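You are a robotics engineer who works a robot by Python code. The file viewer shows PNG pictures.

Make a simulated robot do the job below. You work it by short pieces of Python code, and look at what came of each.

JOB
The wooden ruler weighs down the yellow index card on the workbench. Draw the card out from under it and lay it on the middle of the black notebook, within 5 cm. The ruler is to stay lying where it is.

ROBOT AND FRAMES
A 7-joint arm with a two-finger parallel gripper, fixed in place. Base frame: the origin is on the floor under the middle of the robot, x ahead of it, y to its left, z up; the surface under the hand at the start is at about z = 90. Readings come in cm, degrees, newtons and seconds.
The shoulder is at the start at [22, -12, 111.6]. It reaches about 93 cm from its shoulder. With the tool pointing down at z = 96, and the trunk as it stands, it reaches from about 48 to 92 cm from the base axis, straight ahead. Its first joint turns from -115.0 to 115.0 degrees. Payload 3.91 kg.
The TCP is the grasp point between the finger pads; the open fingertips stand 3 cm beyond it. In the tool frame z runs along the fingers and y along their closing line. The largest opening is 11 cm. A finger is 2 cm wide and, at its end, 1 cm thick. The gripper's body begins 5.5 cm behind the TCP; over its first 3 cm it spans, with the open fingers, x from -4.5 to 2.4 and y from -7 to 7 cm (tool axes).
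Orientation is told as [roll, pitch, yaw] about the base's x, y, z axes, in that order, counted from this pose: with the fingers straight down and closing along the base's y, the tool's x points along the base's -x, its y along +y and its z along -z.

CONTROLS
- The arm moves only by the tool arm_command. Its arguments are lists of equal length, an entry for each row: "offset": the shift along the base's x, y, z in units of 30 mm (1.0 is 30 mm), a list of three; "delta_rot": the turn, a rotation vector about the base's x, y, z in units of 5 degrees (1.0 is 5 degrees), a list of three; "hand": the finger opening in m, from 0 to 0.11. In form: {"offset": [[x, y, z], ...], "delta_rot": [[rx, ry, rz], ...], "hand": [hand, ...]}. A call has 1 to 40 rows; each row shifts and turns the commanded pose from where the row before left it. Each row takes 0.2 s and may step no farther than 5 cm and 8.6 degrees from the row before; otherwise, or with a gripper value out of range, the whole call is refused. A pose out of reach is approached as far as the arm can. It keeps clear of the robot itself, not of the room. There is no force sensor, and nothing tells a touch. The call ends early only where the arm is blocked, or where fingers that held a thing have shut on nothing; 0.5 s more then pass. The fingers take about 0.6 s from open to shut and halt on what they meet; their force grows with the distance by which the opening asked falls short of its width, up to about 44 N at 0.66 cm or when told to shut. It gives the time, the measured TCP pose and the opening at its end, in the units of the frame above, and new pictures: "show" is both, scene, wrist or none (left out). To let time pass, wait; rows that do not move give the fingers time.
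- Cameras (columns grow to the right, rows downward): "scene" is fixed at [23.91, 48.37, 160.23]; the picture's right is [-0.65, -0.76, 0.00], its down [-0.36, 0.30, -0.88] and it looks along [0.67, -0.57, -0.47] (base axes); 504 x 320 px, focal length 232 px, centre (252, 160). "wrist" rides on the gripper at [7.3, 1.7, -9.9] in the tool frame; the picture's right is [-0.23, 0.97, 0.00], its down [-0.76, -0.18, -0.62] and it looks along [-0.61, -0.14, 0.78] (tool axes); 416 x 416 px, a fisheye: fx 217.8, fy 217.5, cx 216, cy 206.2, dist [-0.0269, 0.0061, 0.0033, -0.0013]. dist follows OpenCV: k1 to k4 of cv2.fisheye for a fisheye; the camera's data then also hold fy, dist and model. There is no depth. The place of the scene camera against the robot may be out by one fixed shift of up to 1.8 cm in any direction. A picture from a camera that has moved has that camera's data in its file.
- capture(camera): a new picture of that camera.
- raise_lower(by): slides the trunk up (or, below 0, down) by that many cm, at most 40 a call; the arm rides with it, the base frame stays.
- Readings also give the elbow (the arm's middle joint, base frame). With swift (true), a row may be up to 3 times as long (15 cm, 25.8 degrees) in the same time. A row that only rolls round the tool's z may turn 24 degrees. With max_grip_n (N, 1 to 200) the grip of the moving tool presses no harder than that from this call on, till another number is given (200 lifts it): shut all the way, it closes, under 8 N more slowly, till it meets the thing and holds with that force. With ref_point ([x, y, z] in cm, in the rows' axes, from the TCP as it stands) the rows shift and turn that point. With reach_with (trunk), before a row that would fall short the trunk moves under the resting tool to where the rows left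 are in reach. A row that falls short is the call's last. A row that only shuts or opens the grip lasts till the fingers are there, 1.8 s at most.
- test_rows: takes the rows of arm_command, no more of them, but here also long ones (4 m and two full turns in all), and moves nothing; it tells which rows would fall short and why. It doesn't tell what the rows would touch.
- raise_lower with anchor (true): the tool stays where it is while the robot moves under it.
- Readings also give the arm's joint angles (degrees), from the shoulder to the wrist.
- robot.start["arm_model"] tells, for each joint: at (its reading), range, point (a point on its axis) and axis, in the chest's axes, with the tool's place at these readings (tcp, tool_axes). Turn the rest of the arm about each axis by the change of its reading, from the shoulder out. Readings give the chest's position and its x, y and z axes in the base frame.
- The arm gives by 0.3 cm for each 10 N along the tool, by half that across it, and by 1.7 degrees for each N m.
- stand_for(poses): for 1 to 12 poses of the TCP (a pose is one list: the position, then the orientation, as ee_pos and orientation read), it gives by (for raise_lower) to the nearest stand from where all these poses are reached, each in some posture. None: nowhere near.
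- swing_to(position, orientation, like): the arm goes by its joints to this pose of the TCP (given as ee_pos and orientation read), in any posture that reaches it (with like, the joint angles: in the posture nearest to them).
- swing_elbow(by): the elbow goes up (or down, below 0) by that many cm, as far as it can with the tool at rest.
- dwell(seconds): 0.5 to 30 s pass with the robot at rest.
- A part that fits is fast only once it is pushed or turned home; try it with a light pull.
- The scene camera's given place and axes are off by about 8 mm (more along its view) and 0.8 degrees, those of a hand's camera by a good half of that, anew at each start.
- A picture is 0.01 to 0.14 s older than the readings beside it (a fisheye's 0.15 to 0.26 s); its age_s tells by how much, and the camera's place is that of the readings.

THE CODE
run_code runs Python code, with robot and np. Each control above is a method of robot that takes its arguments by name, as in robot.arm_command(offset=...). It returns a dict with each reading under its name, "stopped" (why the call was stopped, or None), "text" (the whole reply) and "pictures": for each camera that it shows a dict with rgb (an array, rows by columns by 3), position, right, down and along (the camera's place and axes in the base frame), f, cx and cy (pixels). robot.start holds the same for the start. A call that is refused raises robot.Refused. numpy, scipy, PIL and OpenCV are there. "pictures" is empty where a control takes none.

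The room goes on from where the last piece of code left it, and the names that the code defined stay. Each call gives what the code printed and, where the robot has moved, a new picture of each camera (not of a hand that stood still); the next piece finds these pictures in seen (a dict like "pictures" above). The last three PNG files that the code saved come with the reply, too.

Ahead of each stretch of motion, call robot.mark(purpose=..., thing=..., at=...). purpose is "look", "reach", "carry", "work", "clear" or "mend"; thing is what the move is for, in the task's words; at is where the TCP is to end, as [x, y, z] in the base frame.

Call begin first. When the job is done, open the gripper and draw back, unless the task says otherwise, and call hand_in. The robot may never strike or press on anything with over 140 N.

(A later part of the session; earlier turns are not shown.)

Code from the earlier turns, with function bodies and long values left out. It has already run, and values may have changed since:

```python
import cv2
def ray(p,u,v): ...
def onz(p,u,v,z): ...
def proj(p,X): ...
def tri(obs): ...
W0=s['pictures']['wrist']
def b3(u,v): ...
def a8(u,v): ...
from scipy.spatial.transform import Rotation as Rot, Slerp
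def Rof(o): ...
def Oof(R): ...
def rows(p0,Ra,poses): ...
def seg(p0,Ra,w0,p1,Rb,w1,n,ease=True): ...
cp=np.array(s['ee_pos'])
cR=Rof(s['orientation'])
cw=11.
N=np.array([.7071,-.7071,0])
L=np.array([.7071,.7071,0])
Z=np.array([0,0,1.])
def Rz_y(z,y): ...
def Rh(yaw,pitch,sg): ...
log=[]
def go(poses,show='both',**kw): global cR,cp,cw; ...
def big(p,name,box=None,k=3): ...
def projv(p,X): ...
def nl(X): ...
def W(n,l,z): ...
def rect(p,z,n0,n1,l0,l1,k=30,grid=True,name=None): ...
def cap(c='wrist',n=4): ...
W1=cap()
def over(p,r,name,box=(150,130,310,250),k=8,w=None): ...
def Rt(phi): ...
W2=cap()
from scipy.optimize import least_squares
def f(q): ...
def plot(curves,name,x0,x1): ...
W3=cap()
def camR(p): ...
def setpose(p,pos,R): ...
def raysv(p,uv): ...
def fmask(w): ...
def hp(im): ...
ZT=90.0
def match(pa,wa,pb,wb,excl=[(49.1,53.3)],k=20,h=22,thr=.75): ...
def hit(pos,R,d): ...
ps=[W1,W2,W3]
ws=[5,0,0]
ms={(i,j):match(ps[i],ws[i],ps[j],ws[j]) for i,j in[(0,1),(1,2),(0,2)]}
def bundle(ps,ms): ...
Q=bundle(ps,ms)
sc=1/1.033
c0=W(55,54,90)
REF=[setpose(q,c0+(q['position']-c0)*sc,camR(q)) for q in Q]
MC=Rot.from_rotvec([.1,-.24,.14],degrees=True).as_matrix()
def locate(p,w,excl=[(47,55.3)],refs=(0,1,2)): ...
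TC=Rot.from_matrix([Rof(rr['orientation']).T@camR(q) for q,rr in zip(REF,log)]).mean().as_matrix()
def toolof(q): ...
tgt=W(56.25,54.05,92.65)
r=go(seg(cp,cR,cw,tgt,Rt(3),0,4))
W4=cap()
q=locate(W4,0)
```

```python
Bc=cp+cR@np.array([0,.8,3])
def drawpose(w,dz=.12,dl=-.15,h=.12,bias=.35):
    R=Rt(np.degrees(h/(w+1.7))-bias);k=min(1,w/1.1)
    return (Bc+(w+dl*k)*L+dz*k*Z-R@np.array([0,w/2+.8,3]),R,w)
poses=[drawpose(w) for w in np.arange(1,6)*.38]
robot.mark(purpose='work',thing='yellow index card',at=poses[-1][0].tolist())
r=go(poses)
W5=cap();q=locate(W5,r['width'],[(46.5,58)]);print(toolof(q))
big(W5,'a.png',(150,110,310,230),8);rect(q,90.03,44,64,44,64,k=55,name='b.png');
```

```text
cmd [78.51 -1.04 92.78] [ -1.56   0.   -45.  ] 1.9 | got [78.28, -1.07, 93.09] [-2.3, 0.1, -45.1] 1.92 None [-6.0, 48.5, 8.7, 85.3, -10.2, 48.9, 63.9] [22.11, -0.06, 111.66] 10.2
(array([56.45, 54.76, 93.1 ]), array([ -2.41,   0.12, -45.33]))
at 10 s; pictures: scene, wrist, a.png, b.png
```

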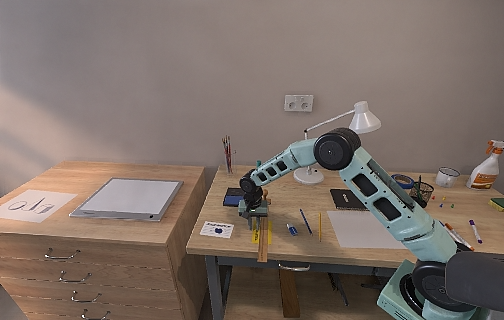

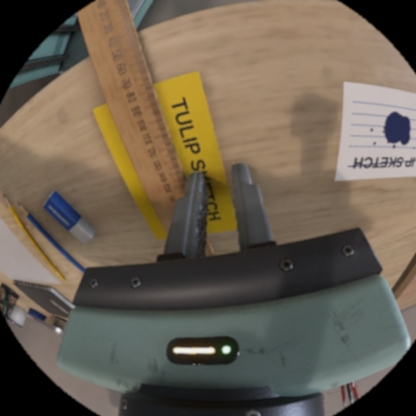

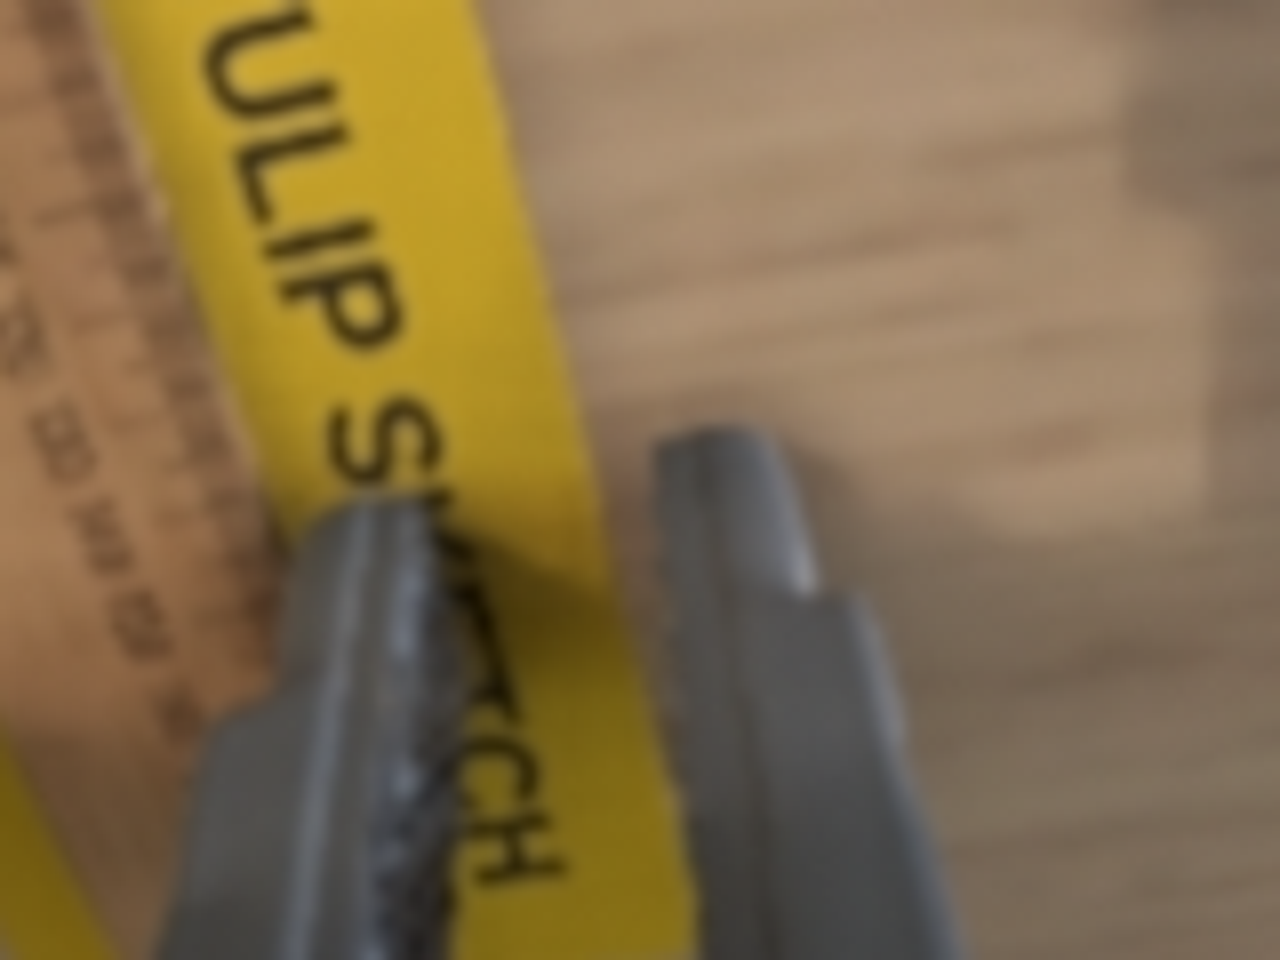

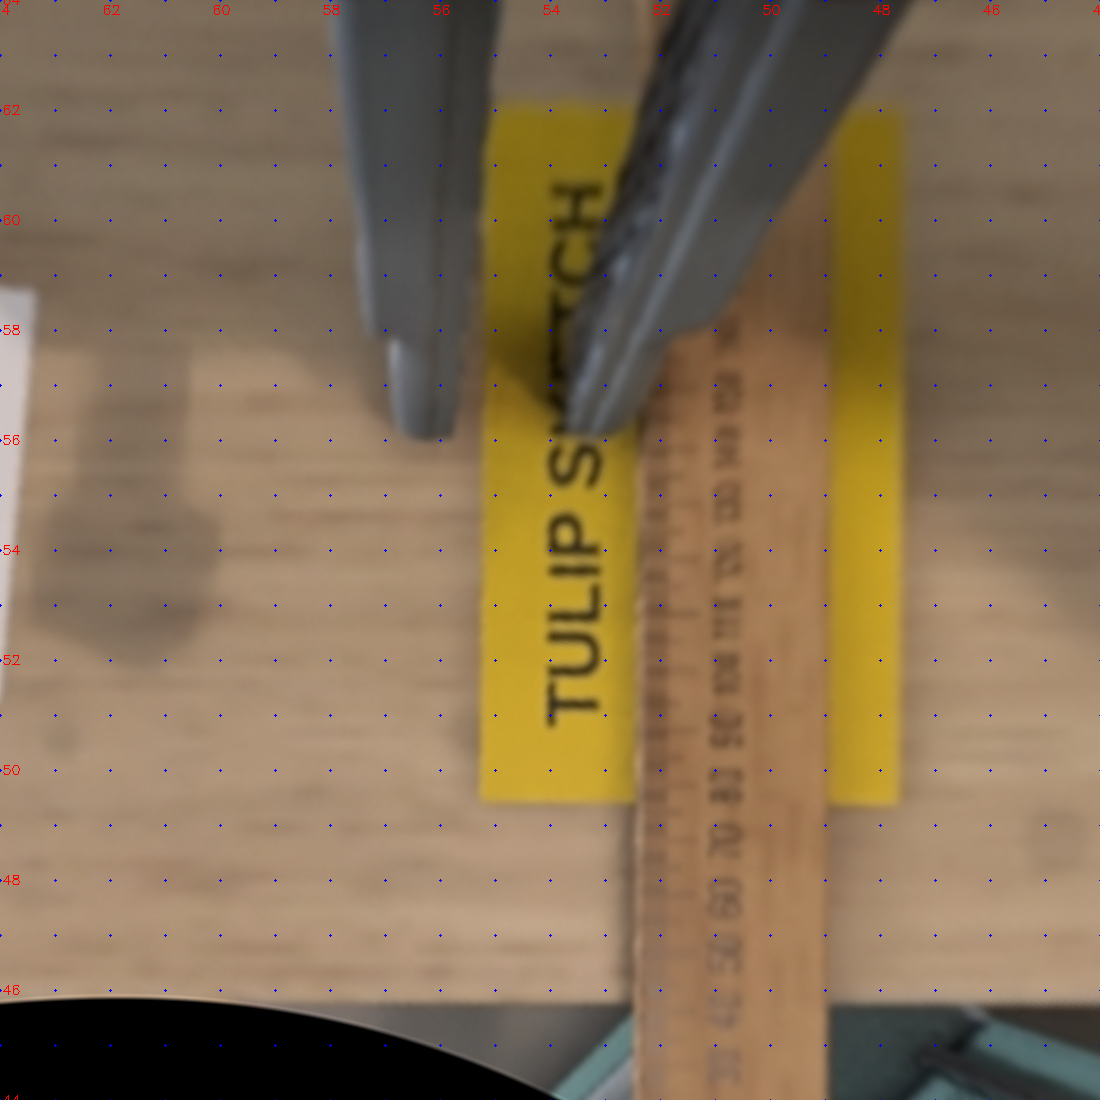

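```python
tgt=W(56.15,53.52,92.68)
robot.mark(purpose='mend',thing='yellow index card',at=tgt.tolist())
l0=nl(cp)[1]
poses=[(W(56.25,l0,93.2),cR,1.9),(W(56.25,l0,93.5),Rt(2),1.0),(W(56.22,l0-.1,93.55),Rt(2.2),0),(W(56.2,l0-.4,93.5),Rt(2.4),0),(W(56.17,53.95,93.35),Rt(2.5),0),(W(56.15,53.6,93.15),Rt(2.5),0),(W(56.15,53.5,93.0),Rt(2.5),0),(W(56.15,53.5,92.82),Rt(2.5),0),(tgt,Rt(2.5),0)]
r=go(poses)
W6=cap();q=locate(W6,r['width'],[(46.5,58)]);print(toolof(q))
big(W6,'a.png',(150,110,310,230),8);rect(q,90.03,44,64,44,64,k=55,name='b.png');
```

```text
cmd [77.55 -1.86 92.68] [ -2.5   0.  -45. ] 0 | got [77.46, -1.82, 93.44] [-2.6, 0.0, -45.3] 0.0 None [-5.5, 47.2, 8.3, 87.9, -10.3, 47.7, 63.6] [22.11, -0.06, 111.67] 12.3
(array([56.46, 53.52, 93.15]), array([ -2.74,  -0.09, -45.37]))
at 12 s; pictures: scene, wrist, a.png, b.png
```

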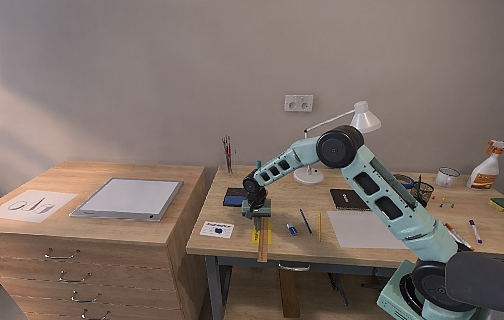

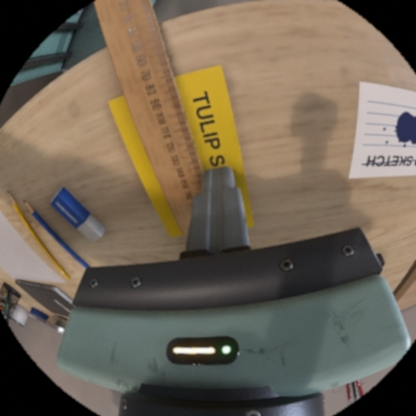

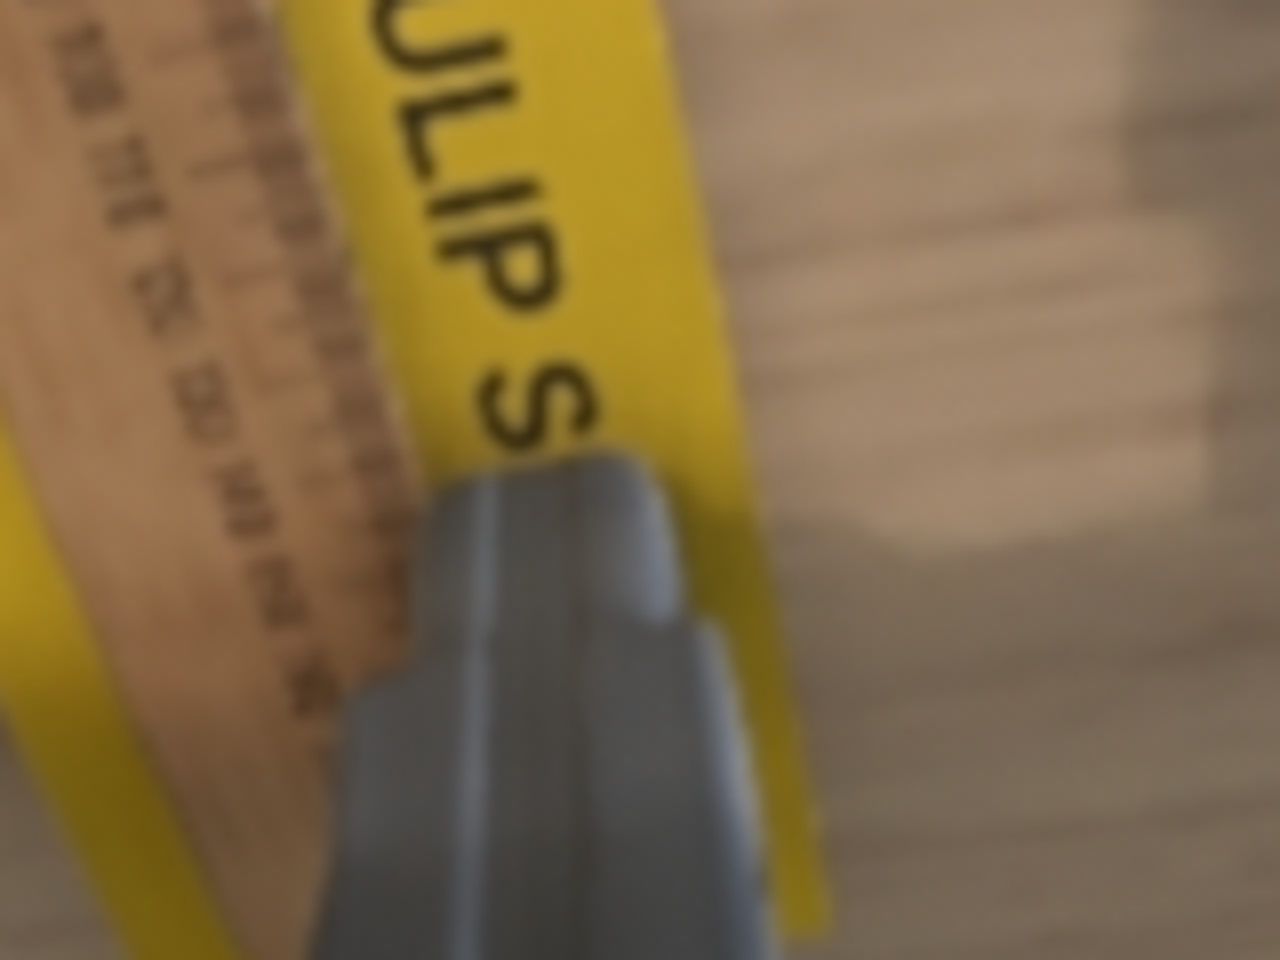

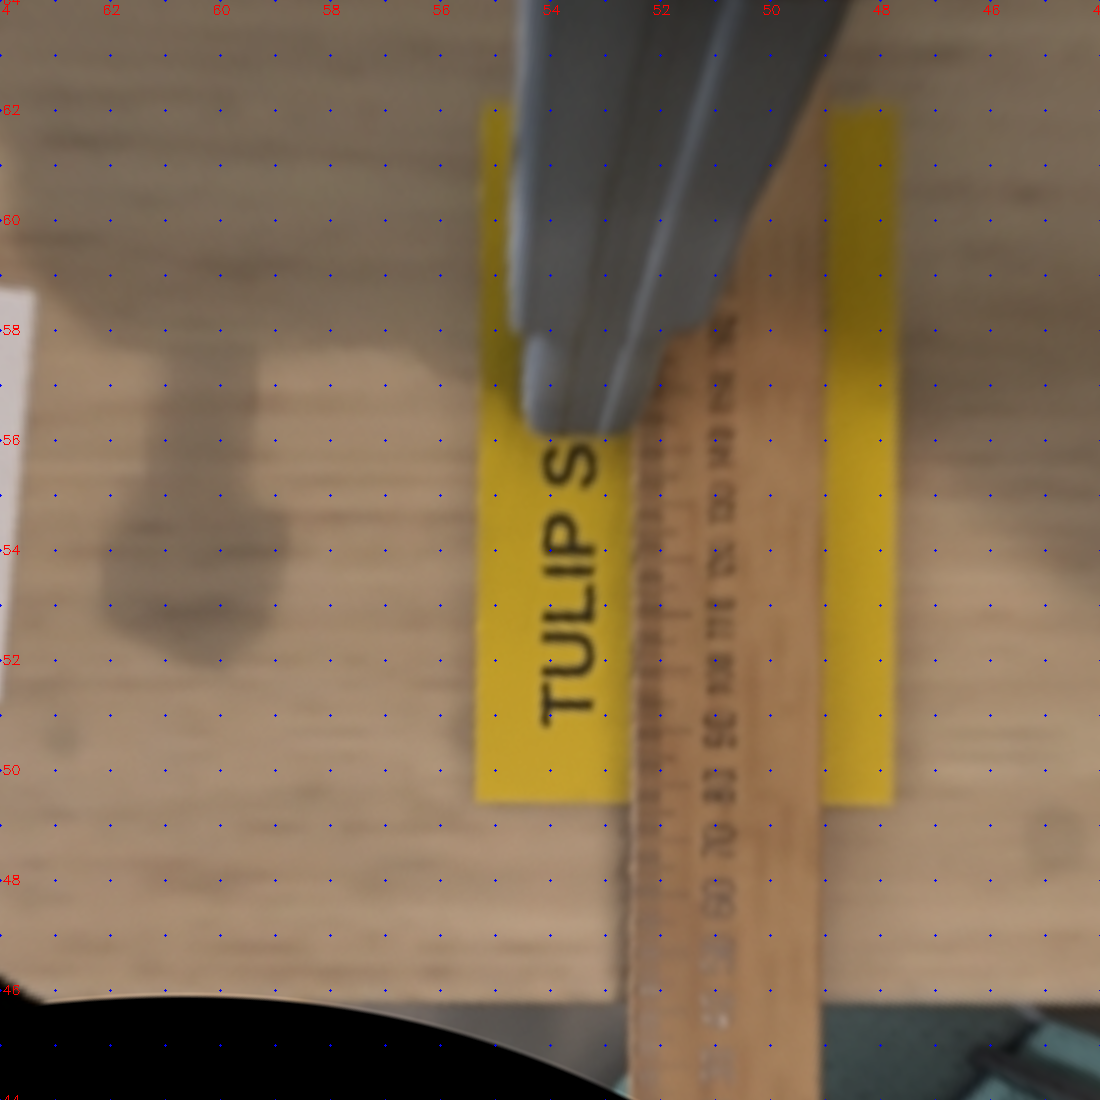

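```python
Bc=cp+cR@np.array([0,.8,3])
poses=[drawpose(w,dz=.03,dl=.3,h=.11,bias=.5) for w in np.arange(1,5)*.38]
robot.mark(purpose='work',thing='yellow index card',at=poses[-1][0].tolist())
r=go(poses)
W7=cap();q=locate(W7,r['width'],[(46.5,58)]);print(toolof(q))
big(W7,'a.png',(150,110,310,230),8);rect(q,90.03,44,64,44,64,k=55,name='b.png');
```

```text
cmd [78.26 -1.15 92.72] [ -1.46   0.   -45.  ] 1.52 | got [78.19, -1.25, 93.22] [-1.8, -0.2, -44.8] 1.45 None [-5.8, 47.8, 8.6, 86.7, -10.1, 47.6, 63.5] [22.11, -0.06, 111.66] 13.6
(array([56.32, 54.36, 93.16]), array([ -1.91,  -0.18, -45.  ]))
at 14 s; pictures: scene, wrist, a.png, b.png
```

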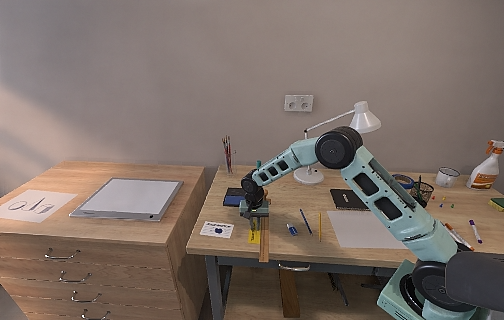

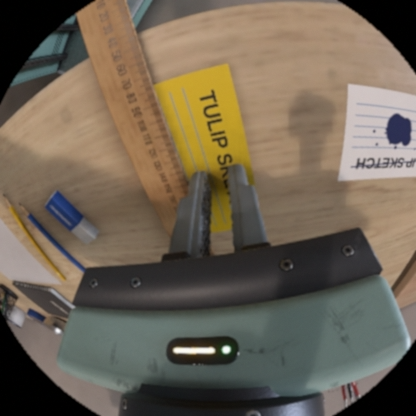

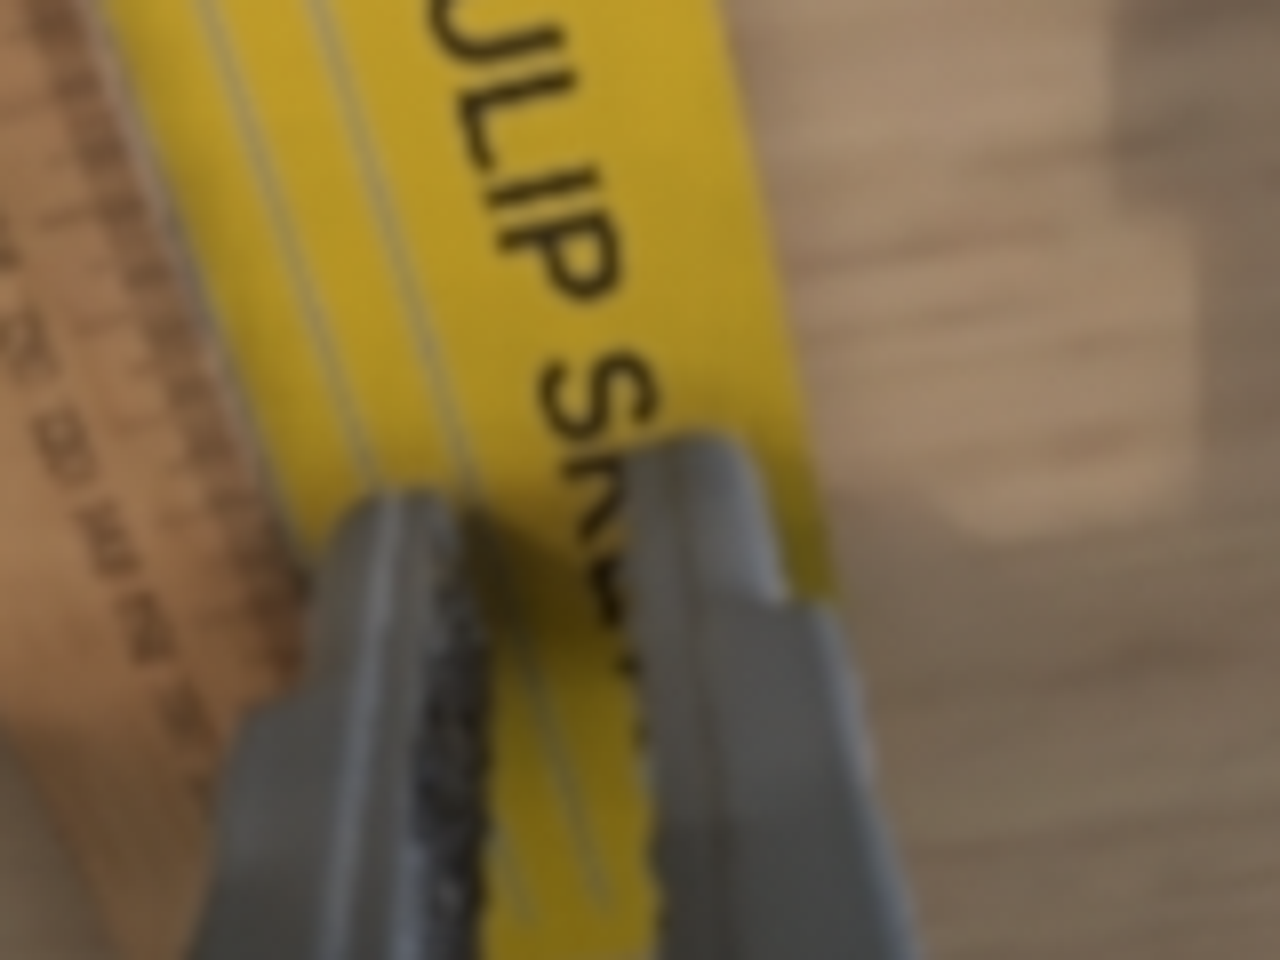

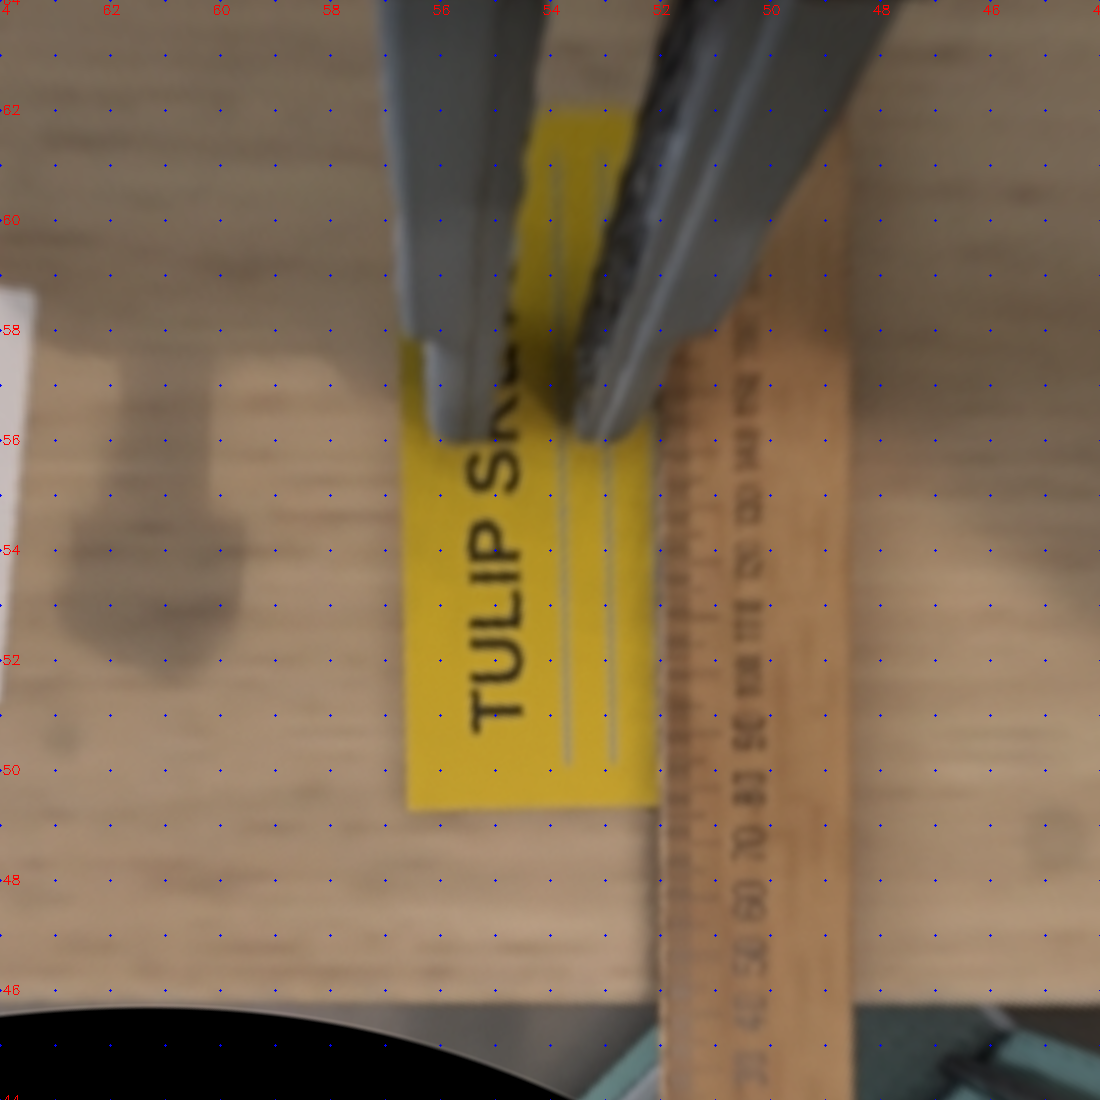

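```python
poses=[drawpose(1.52,dz=.03,dl=.75,h=.11,bias=.45)]+[drawpose(w,dz=.03,dl=.85,h=.12,bias=.4) for w in np.linspace(1.52,5.8,11)[1:]]
robot.mark(purpose='work',thing='yellow index card',at=poses[-1][0].tolist())
r=go(poses)
W8=cap();q=locate(W8,r['width'],[(47.5,62.3)]);print(toolof(q))
big(W8,'a.png',(150,110,310,230),8);rect(q,90.03,44,66,44,66,k=50,name='b.png');
```

```text
cmd [80.13  0.72 92.71] [ -0.52   0.   -45.  ] 5.8 | got [79.98, 0.8, 93.16] [-0.4, -0.3, -45.0] 5.79 None [-7.1, 50.1, 8.9, 81.9, -9.4, 49.0, 64.0] [22.1, -0.06, 111.66] 16.2
(array([56.29, 56.99, 93.17]), array([ -0.53,  -0.01, -45.02]))
at 16 s; pictures: scene, wrist, a.png, b.png
```

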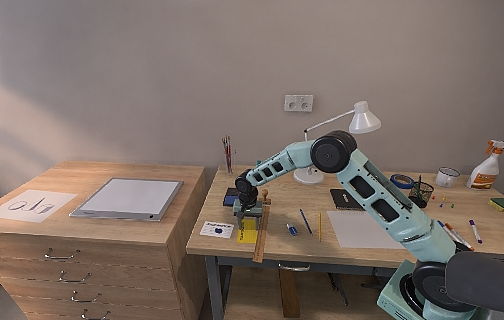

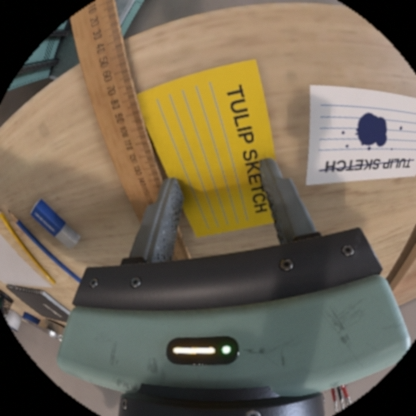

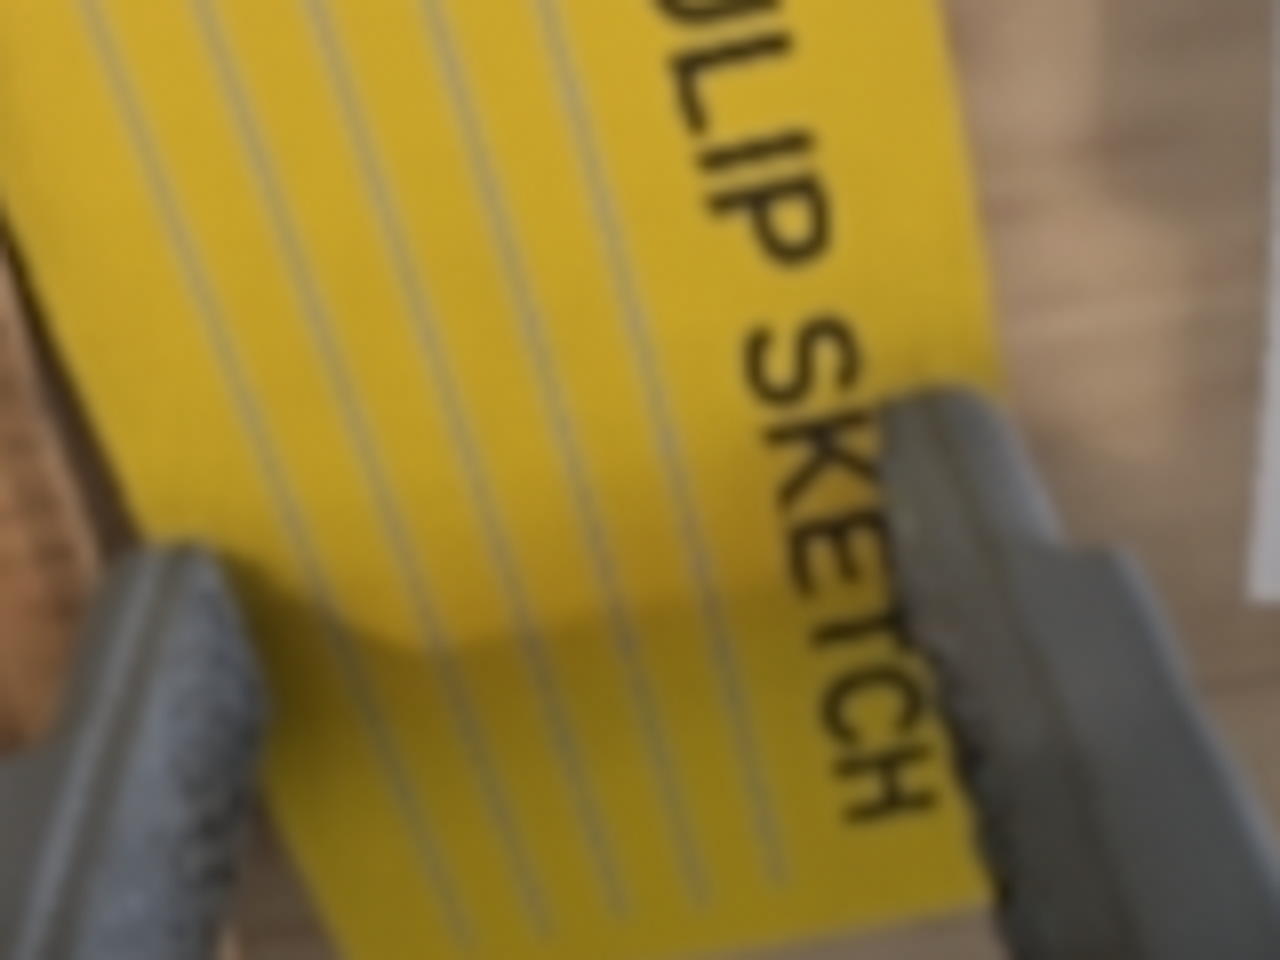

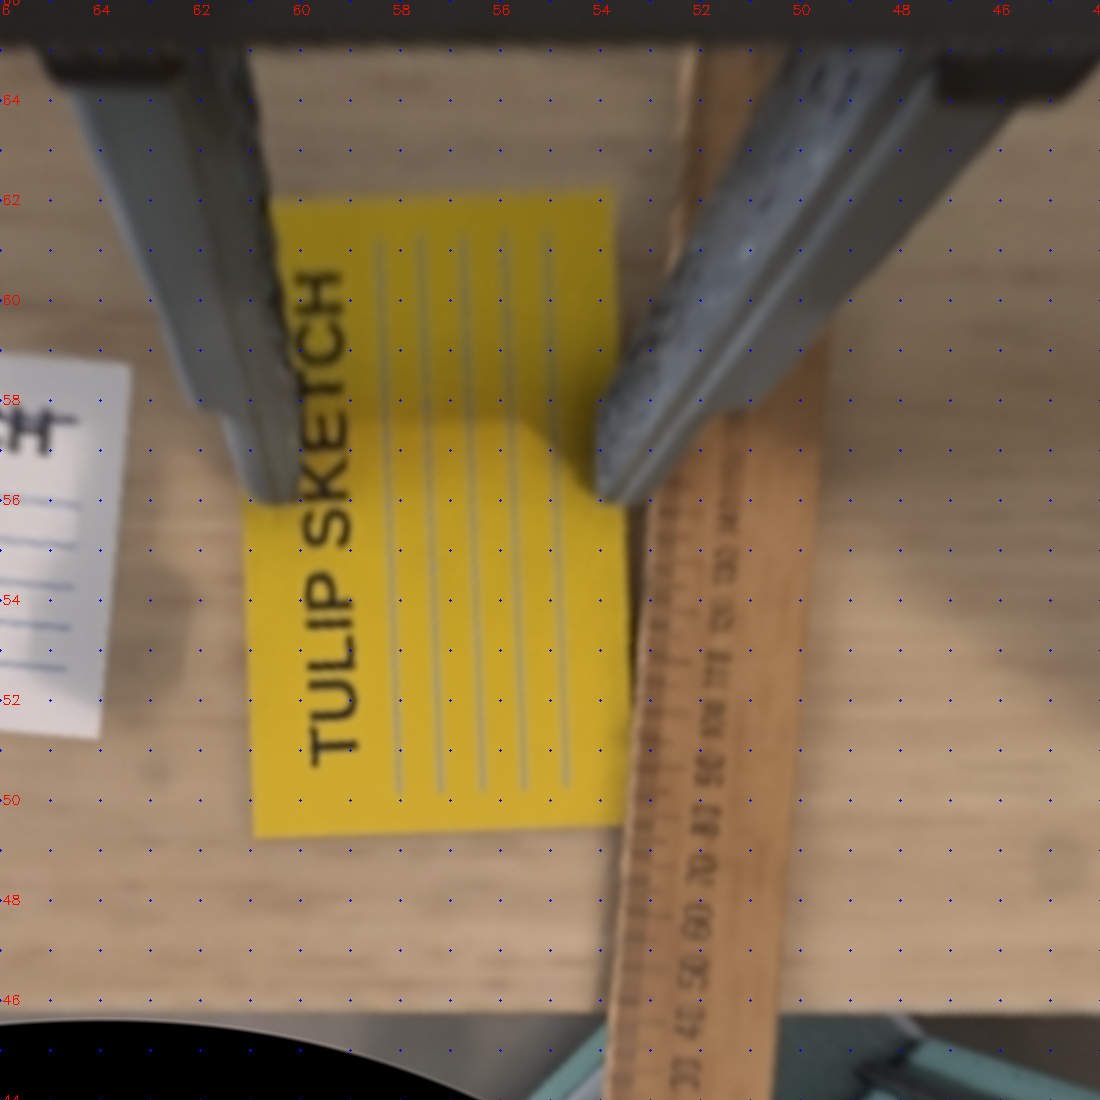

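```python
B1=cp+cR@np.array([0,5.8/2+.8,3])
def bp(w,dl,phi,dz=0):
    R=Rt(phi);return (B1+dl*L+dz*Z-R@np.array([0,w/2+.8,3]),R,w)
poses=[bp(6.15,.35,.65),bp(6.5,.7,.8),bp(6.85,1.0,.9),bp(6.85,1.1,.9),bp(6.35,1.3,.9),bp(5.85,1.35,.9),bp(5.35,1.35,.9),bp(4.85,1.35,.8),bp(4.35,1.3,.6),bp(4.35,1.3,.2),bp(4.35,1.3,-.15)]
robot.mark(purpose='work',thing='yellow index card',at=poses[-1][0].tolist())
r=go(poses)
W9=cap();q=locate(W9,r['width'],[(48.5,63.1)]);print(toolof(q))
rect(q,90.03,44,66,44,66,k=50,name='b.png');
```

```text
cmd [81.53  2.13 92.67] [  0.15   0.   -45.  ] 4.35 | got [81.43, 2.26, 93.24] [-0.1, 0.0, -44.8] 4.3 None [-8.3, 52.2, 8.9, 77.2, -9.2, 51.3, 64.4] [22.1, -0.06, 111.66] 18.5
(array([56.23, 59.06, 93.17]), array([ -0.43,   0.12, -44.9 ]))
at 19 s; pictures: scene, wrist, b.png
```

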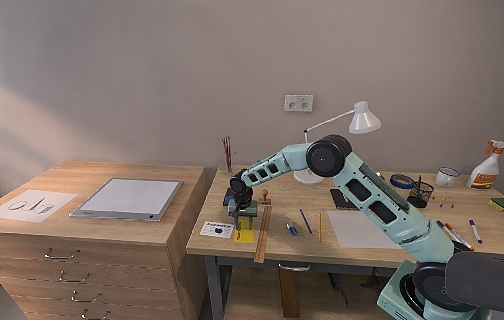

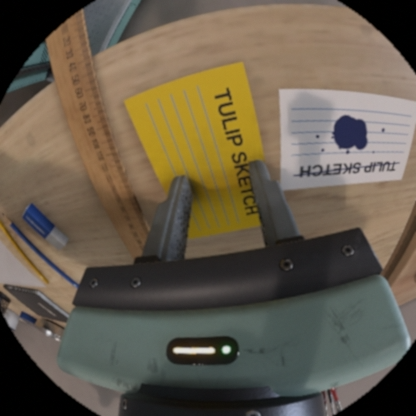

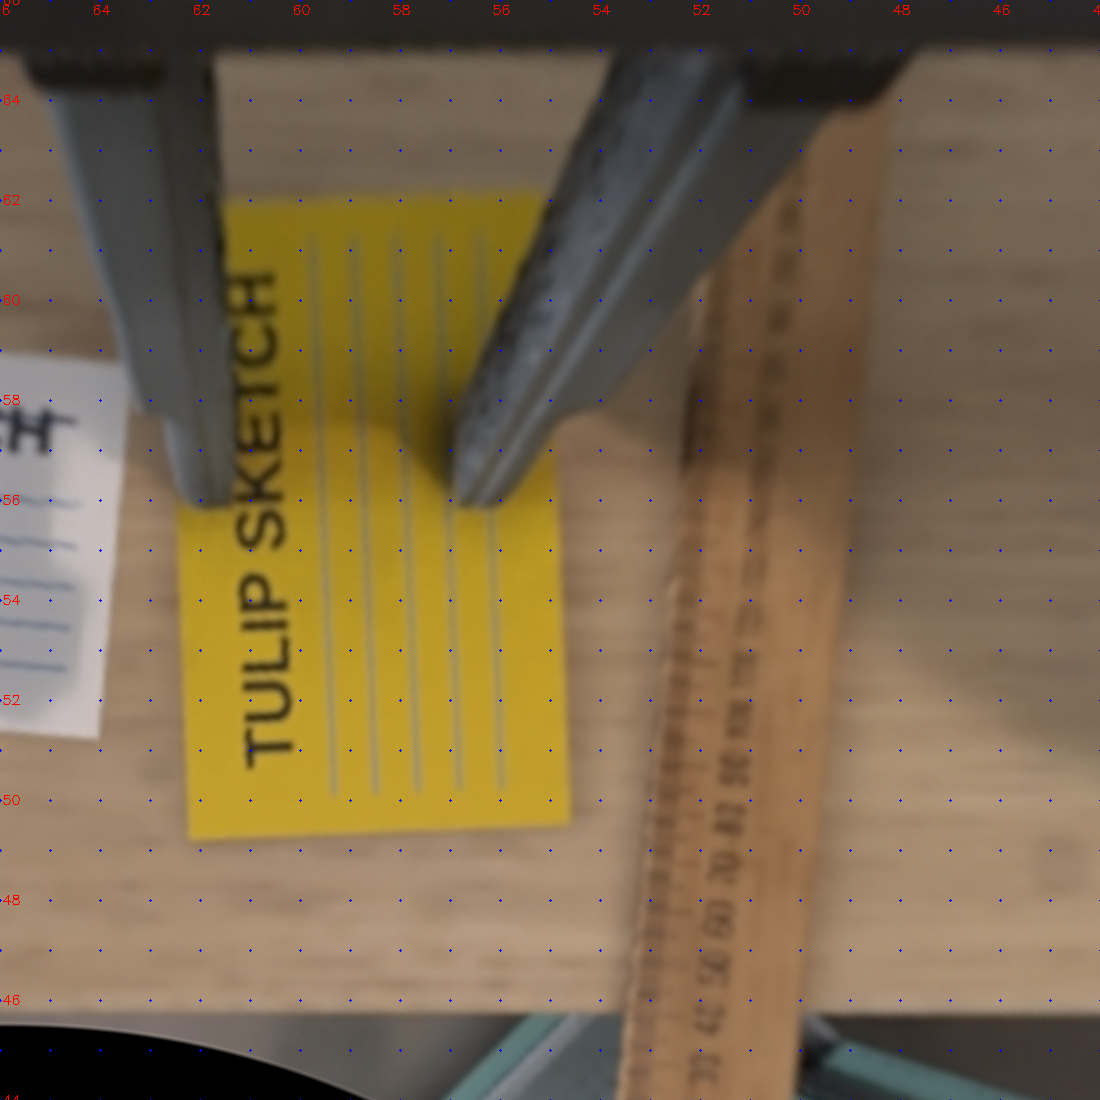

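```python
c=nl(cp)
Rn=Rof([0.45,0,-45]);tgt=W(c[0]-7.6,c[1]+.35,92.68)
poses=[(W(c[0]-.25,c[1],92.66),Rn,cw)]
poses+=seg(poses[0][0],Rn,cw,tgt,Rof([0.4,0,-47]),cw,11)
robot.mark(purpose='work',thing='yellow index card',at=tgt.tolist())
r=go(poses)
W10=cap();q=locate(W10,r['width'],[(48.5,63.1)]);print(toolof(q));q10=q
rect(q,90.03,38,62,44,68,k=45,name='b.png');big(r['pictures']['scene'],'a.png',(190,160,350,280),8)
```

```text
cmd [76.4   7.75 92.68] [  0.4   0.  -47. ] 4.35 | got [76.38, 7.85, 93.29] [0.1, -0.3, -46.8] 4.31 None [-14.3, 47.9, 9.2, 86.4, -9.8, 46.2, 74.1] [22.26, -0.07, 111.58] 21.3
(array([48.99, 59.56, 93.17]), array([ -0.16,  -0.08, -46.87]))
at 21 s; pictures: scene, wrist, b.png, a.png
```

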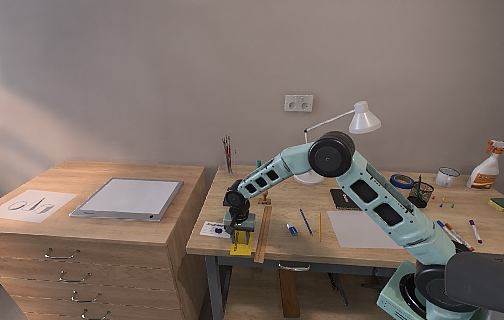

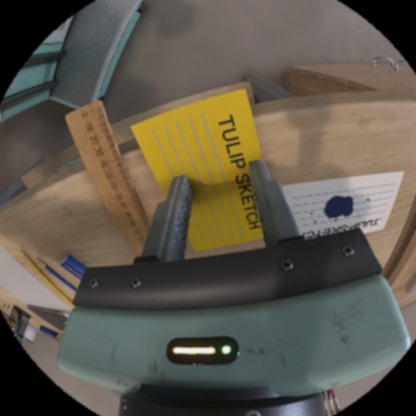

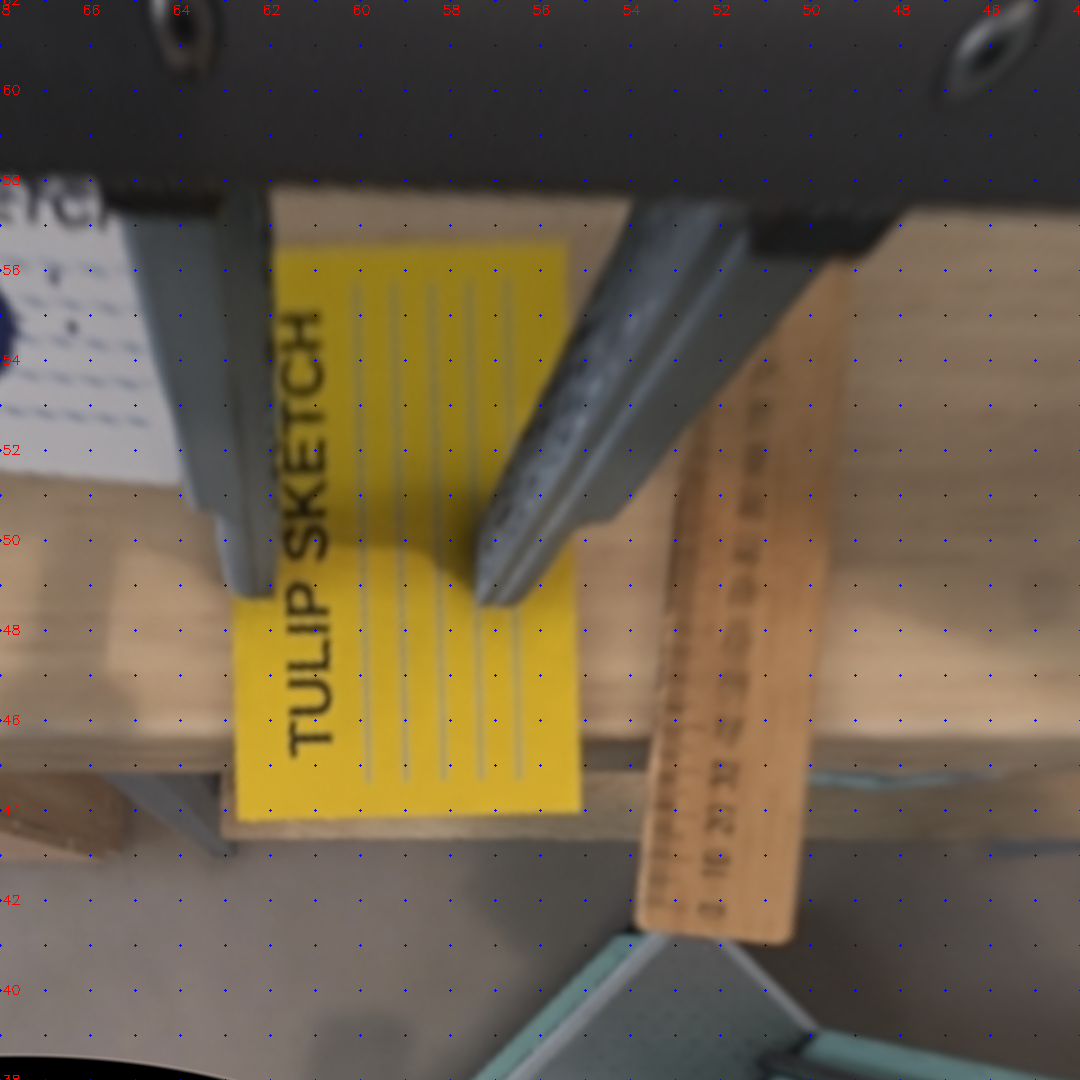

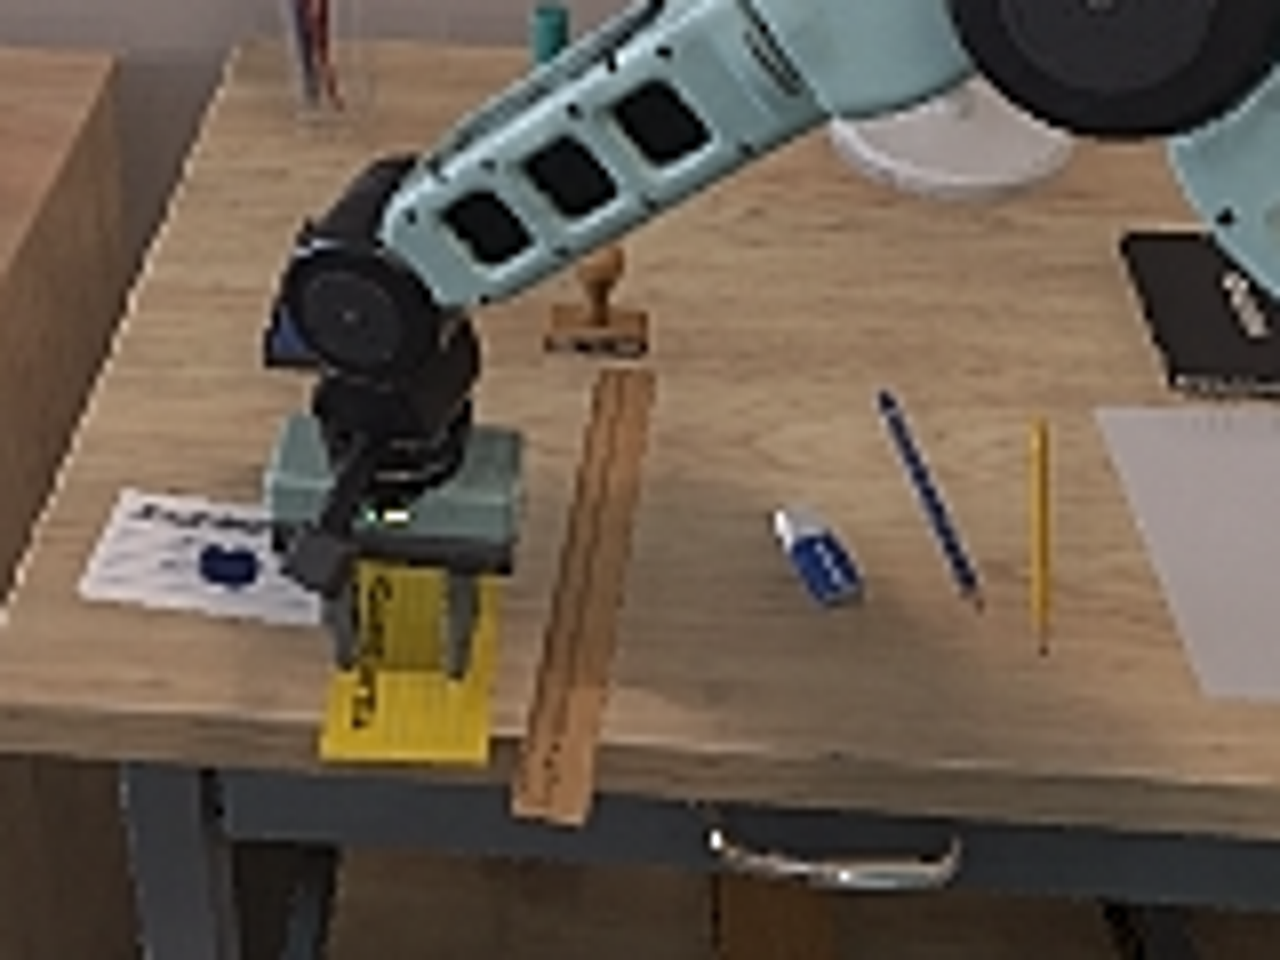

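```python
c=nl(cp);tgt=W(c[0]-2.3,c[1],92.58)
robot.mark(purpose='work',thing='yellow index card',at=tgt.tolist())
r=go([(W(c[0]-2.3*t,c[1],92.58),Rof([0.5,0,-47]),cw) for t in (.08,.25,.45,.65,.85,1)])
W11=cap();q=locate(W11,r['width'],[(48.5,63.1)]);print(toolof(q));q11=q
rect(q,90.03,38,62,44,68,k=45,name='b.png');
```

```text
cmd [74.78  9.37 92.58] [  0.5  -0.  -47. ] 4.35 | got [75.03, 9.3, 93.2] [0.3, -0.5, -46.7] 4.3 None [-16.2, 46.7, 8.9, 88.9, -9.7, 44.6, 76.0] [22.25, -0.08, 111.6] 22.8
Traceback (most recent call last):
  File "code21", line 5, in <module>
    W11=cap();q=locate(W11,r['width'],[(48.5,63.1)]);print(toolof(q));q11=q
                ~~~~~~^^^^^^^^^^^^^^^^^^^^^^^^^^^^^^
  File "code14", line 9, in locate
    mm=[(REF[i],match(REF[i],ws[i],q,w,excl)) for i in refs];R=camR(q)
                ~~~~~^^^^^^^^^^^^^^^^^^^^^^^
  File "code12", line 42, in match
    return raysv(pa,np.array([o[0] for o in out])),raysv(pb,np.array([o[1] for o in out])),np.array([o[2] for o in out])
           ~~~~~^^^^^^^^^^^^^^^^^^^^^^^^^^^^^^^^^^
  File "code12", line 7, in raysv
    xd=(uv[:,0]-p['cx'])/p['f']; yd=(uv[:,1]-p['cy'])/p['fy'];td=np.hypot(xd,yd);t=td.copy();k=p['dist']
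        ~~^^^^^
IndexError: too many indices for array: array is 1-dimensional, but 2 were indexed
at 23 s; pictures: scene, wrist
```

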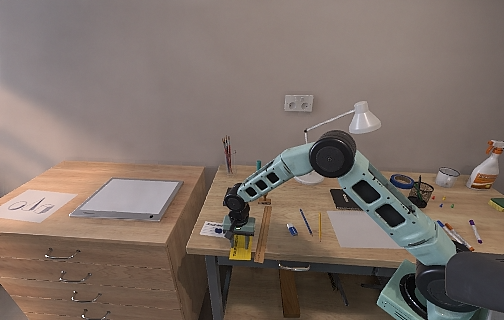

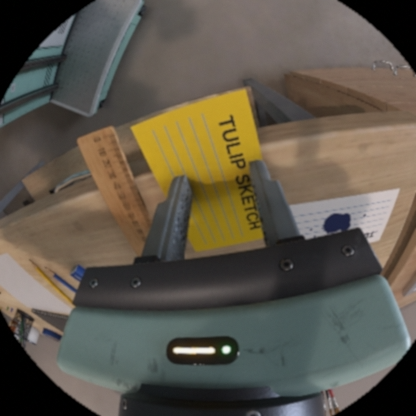

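```python
q11=setpose(W11,W11['position'],camR(W11)@MC);print(nl(np.array(r['ee_pos'])),toolof(q11))
rect(q11,90.05,36,60,44,68,k=45,name='b.png')
q0=setpose(W0,W0['position'],camR(W0)@MC)
rect(q0,91,66,94,-8,24,k=32,name='a.png')
for n,a,b in [('nb FR',(137,779),(517,375)),('nb FL',(297,779),(822,556))]:
    X,e=tri([(W1,*b3(*a)),(W0,*b3(*b))]);print(n,nl(X),e)
big(W1,'c.png',(30,230,130,300),12)
```

```text
[46.48 59.63 93.2 ] (array([46.32, 59.36, 93.06]), array([  0.23,  -0.45, -46.86]))
nb FR [72.35 -2.69 90.37] [0.02, 0.02]
nb FL [72.5  17.66 91.31] [0.07, 0.07]
at 23 s; pictures: b.png, a.png, c.png
```

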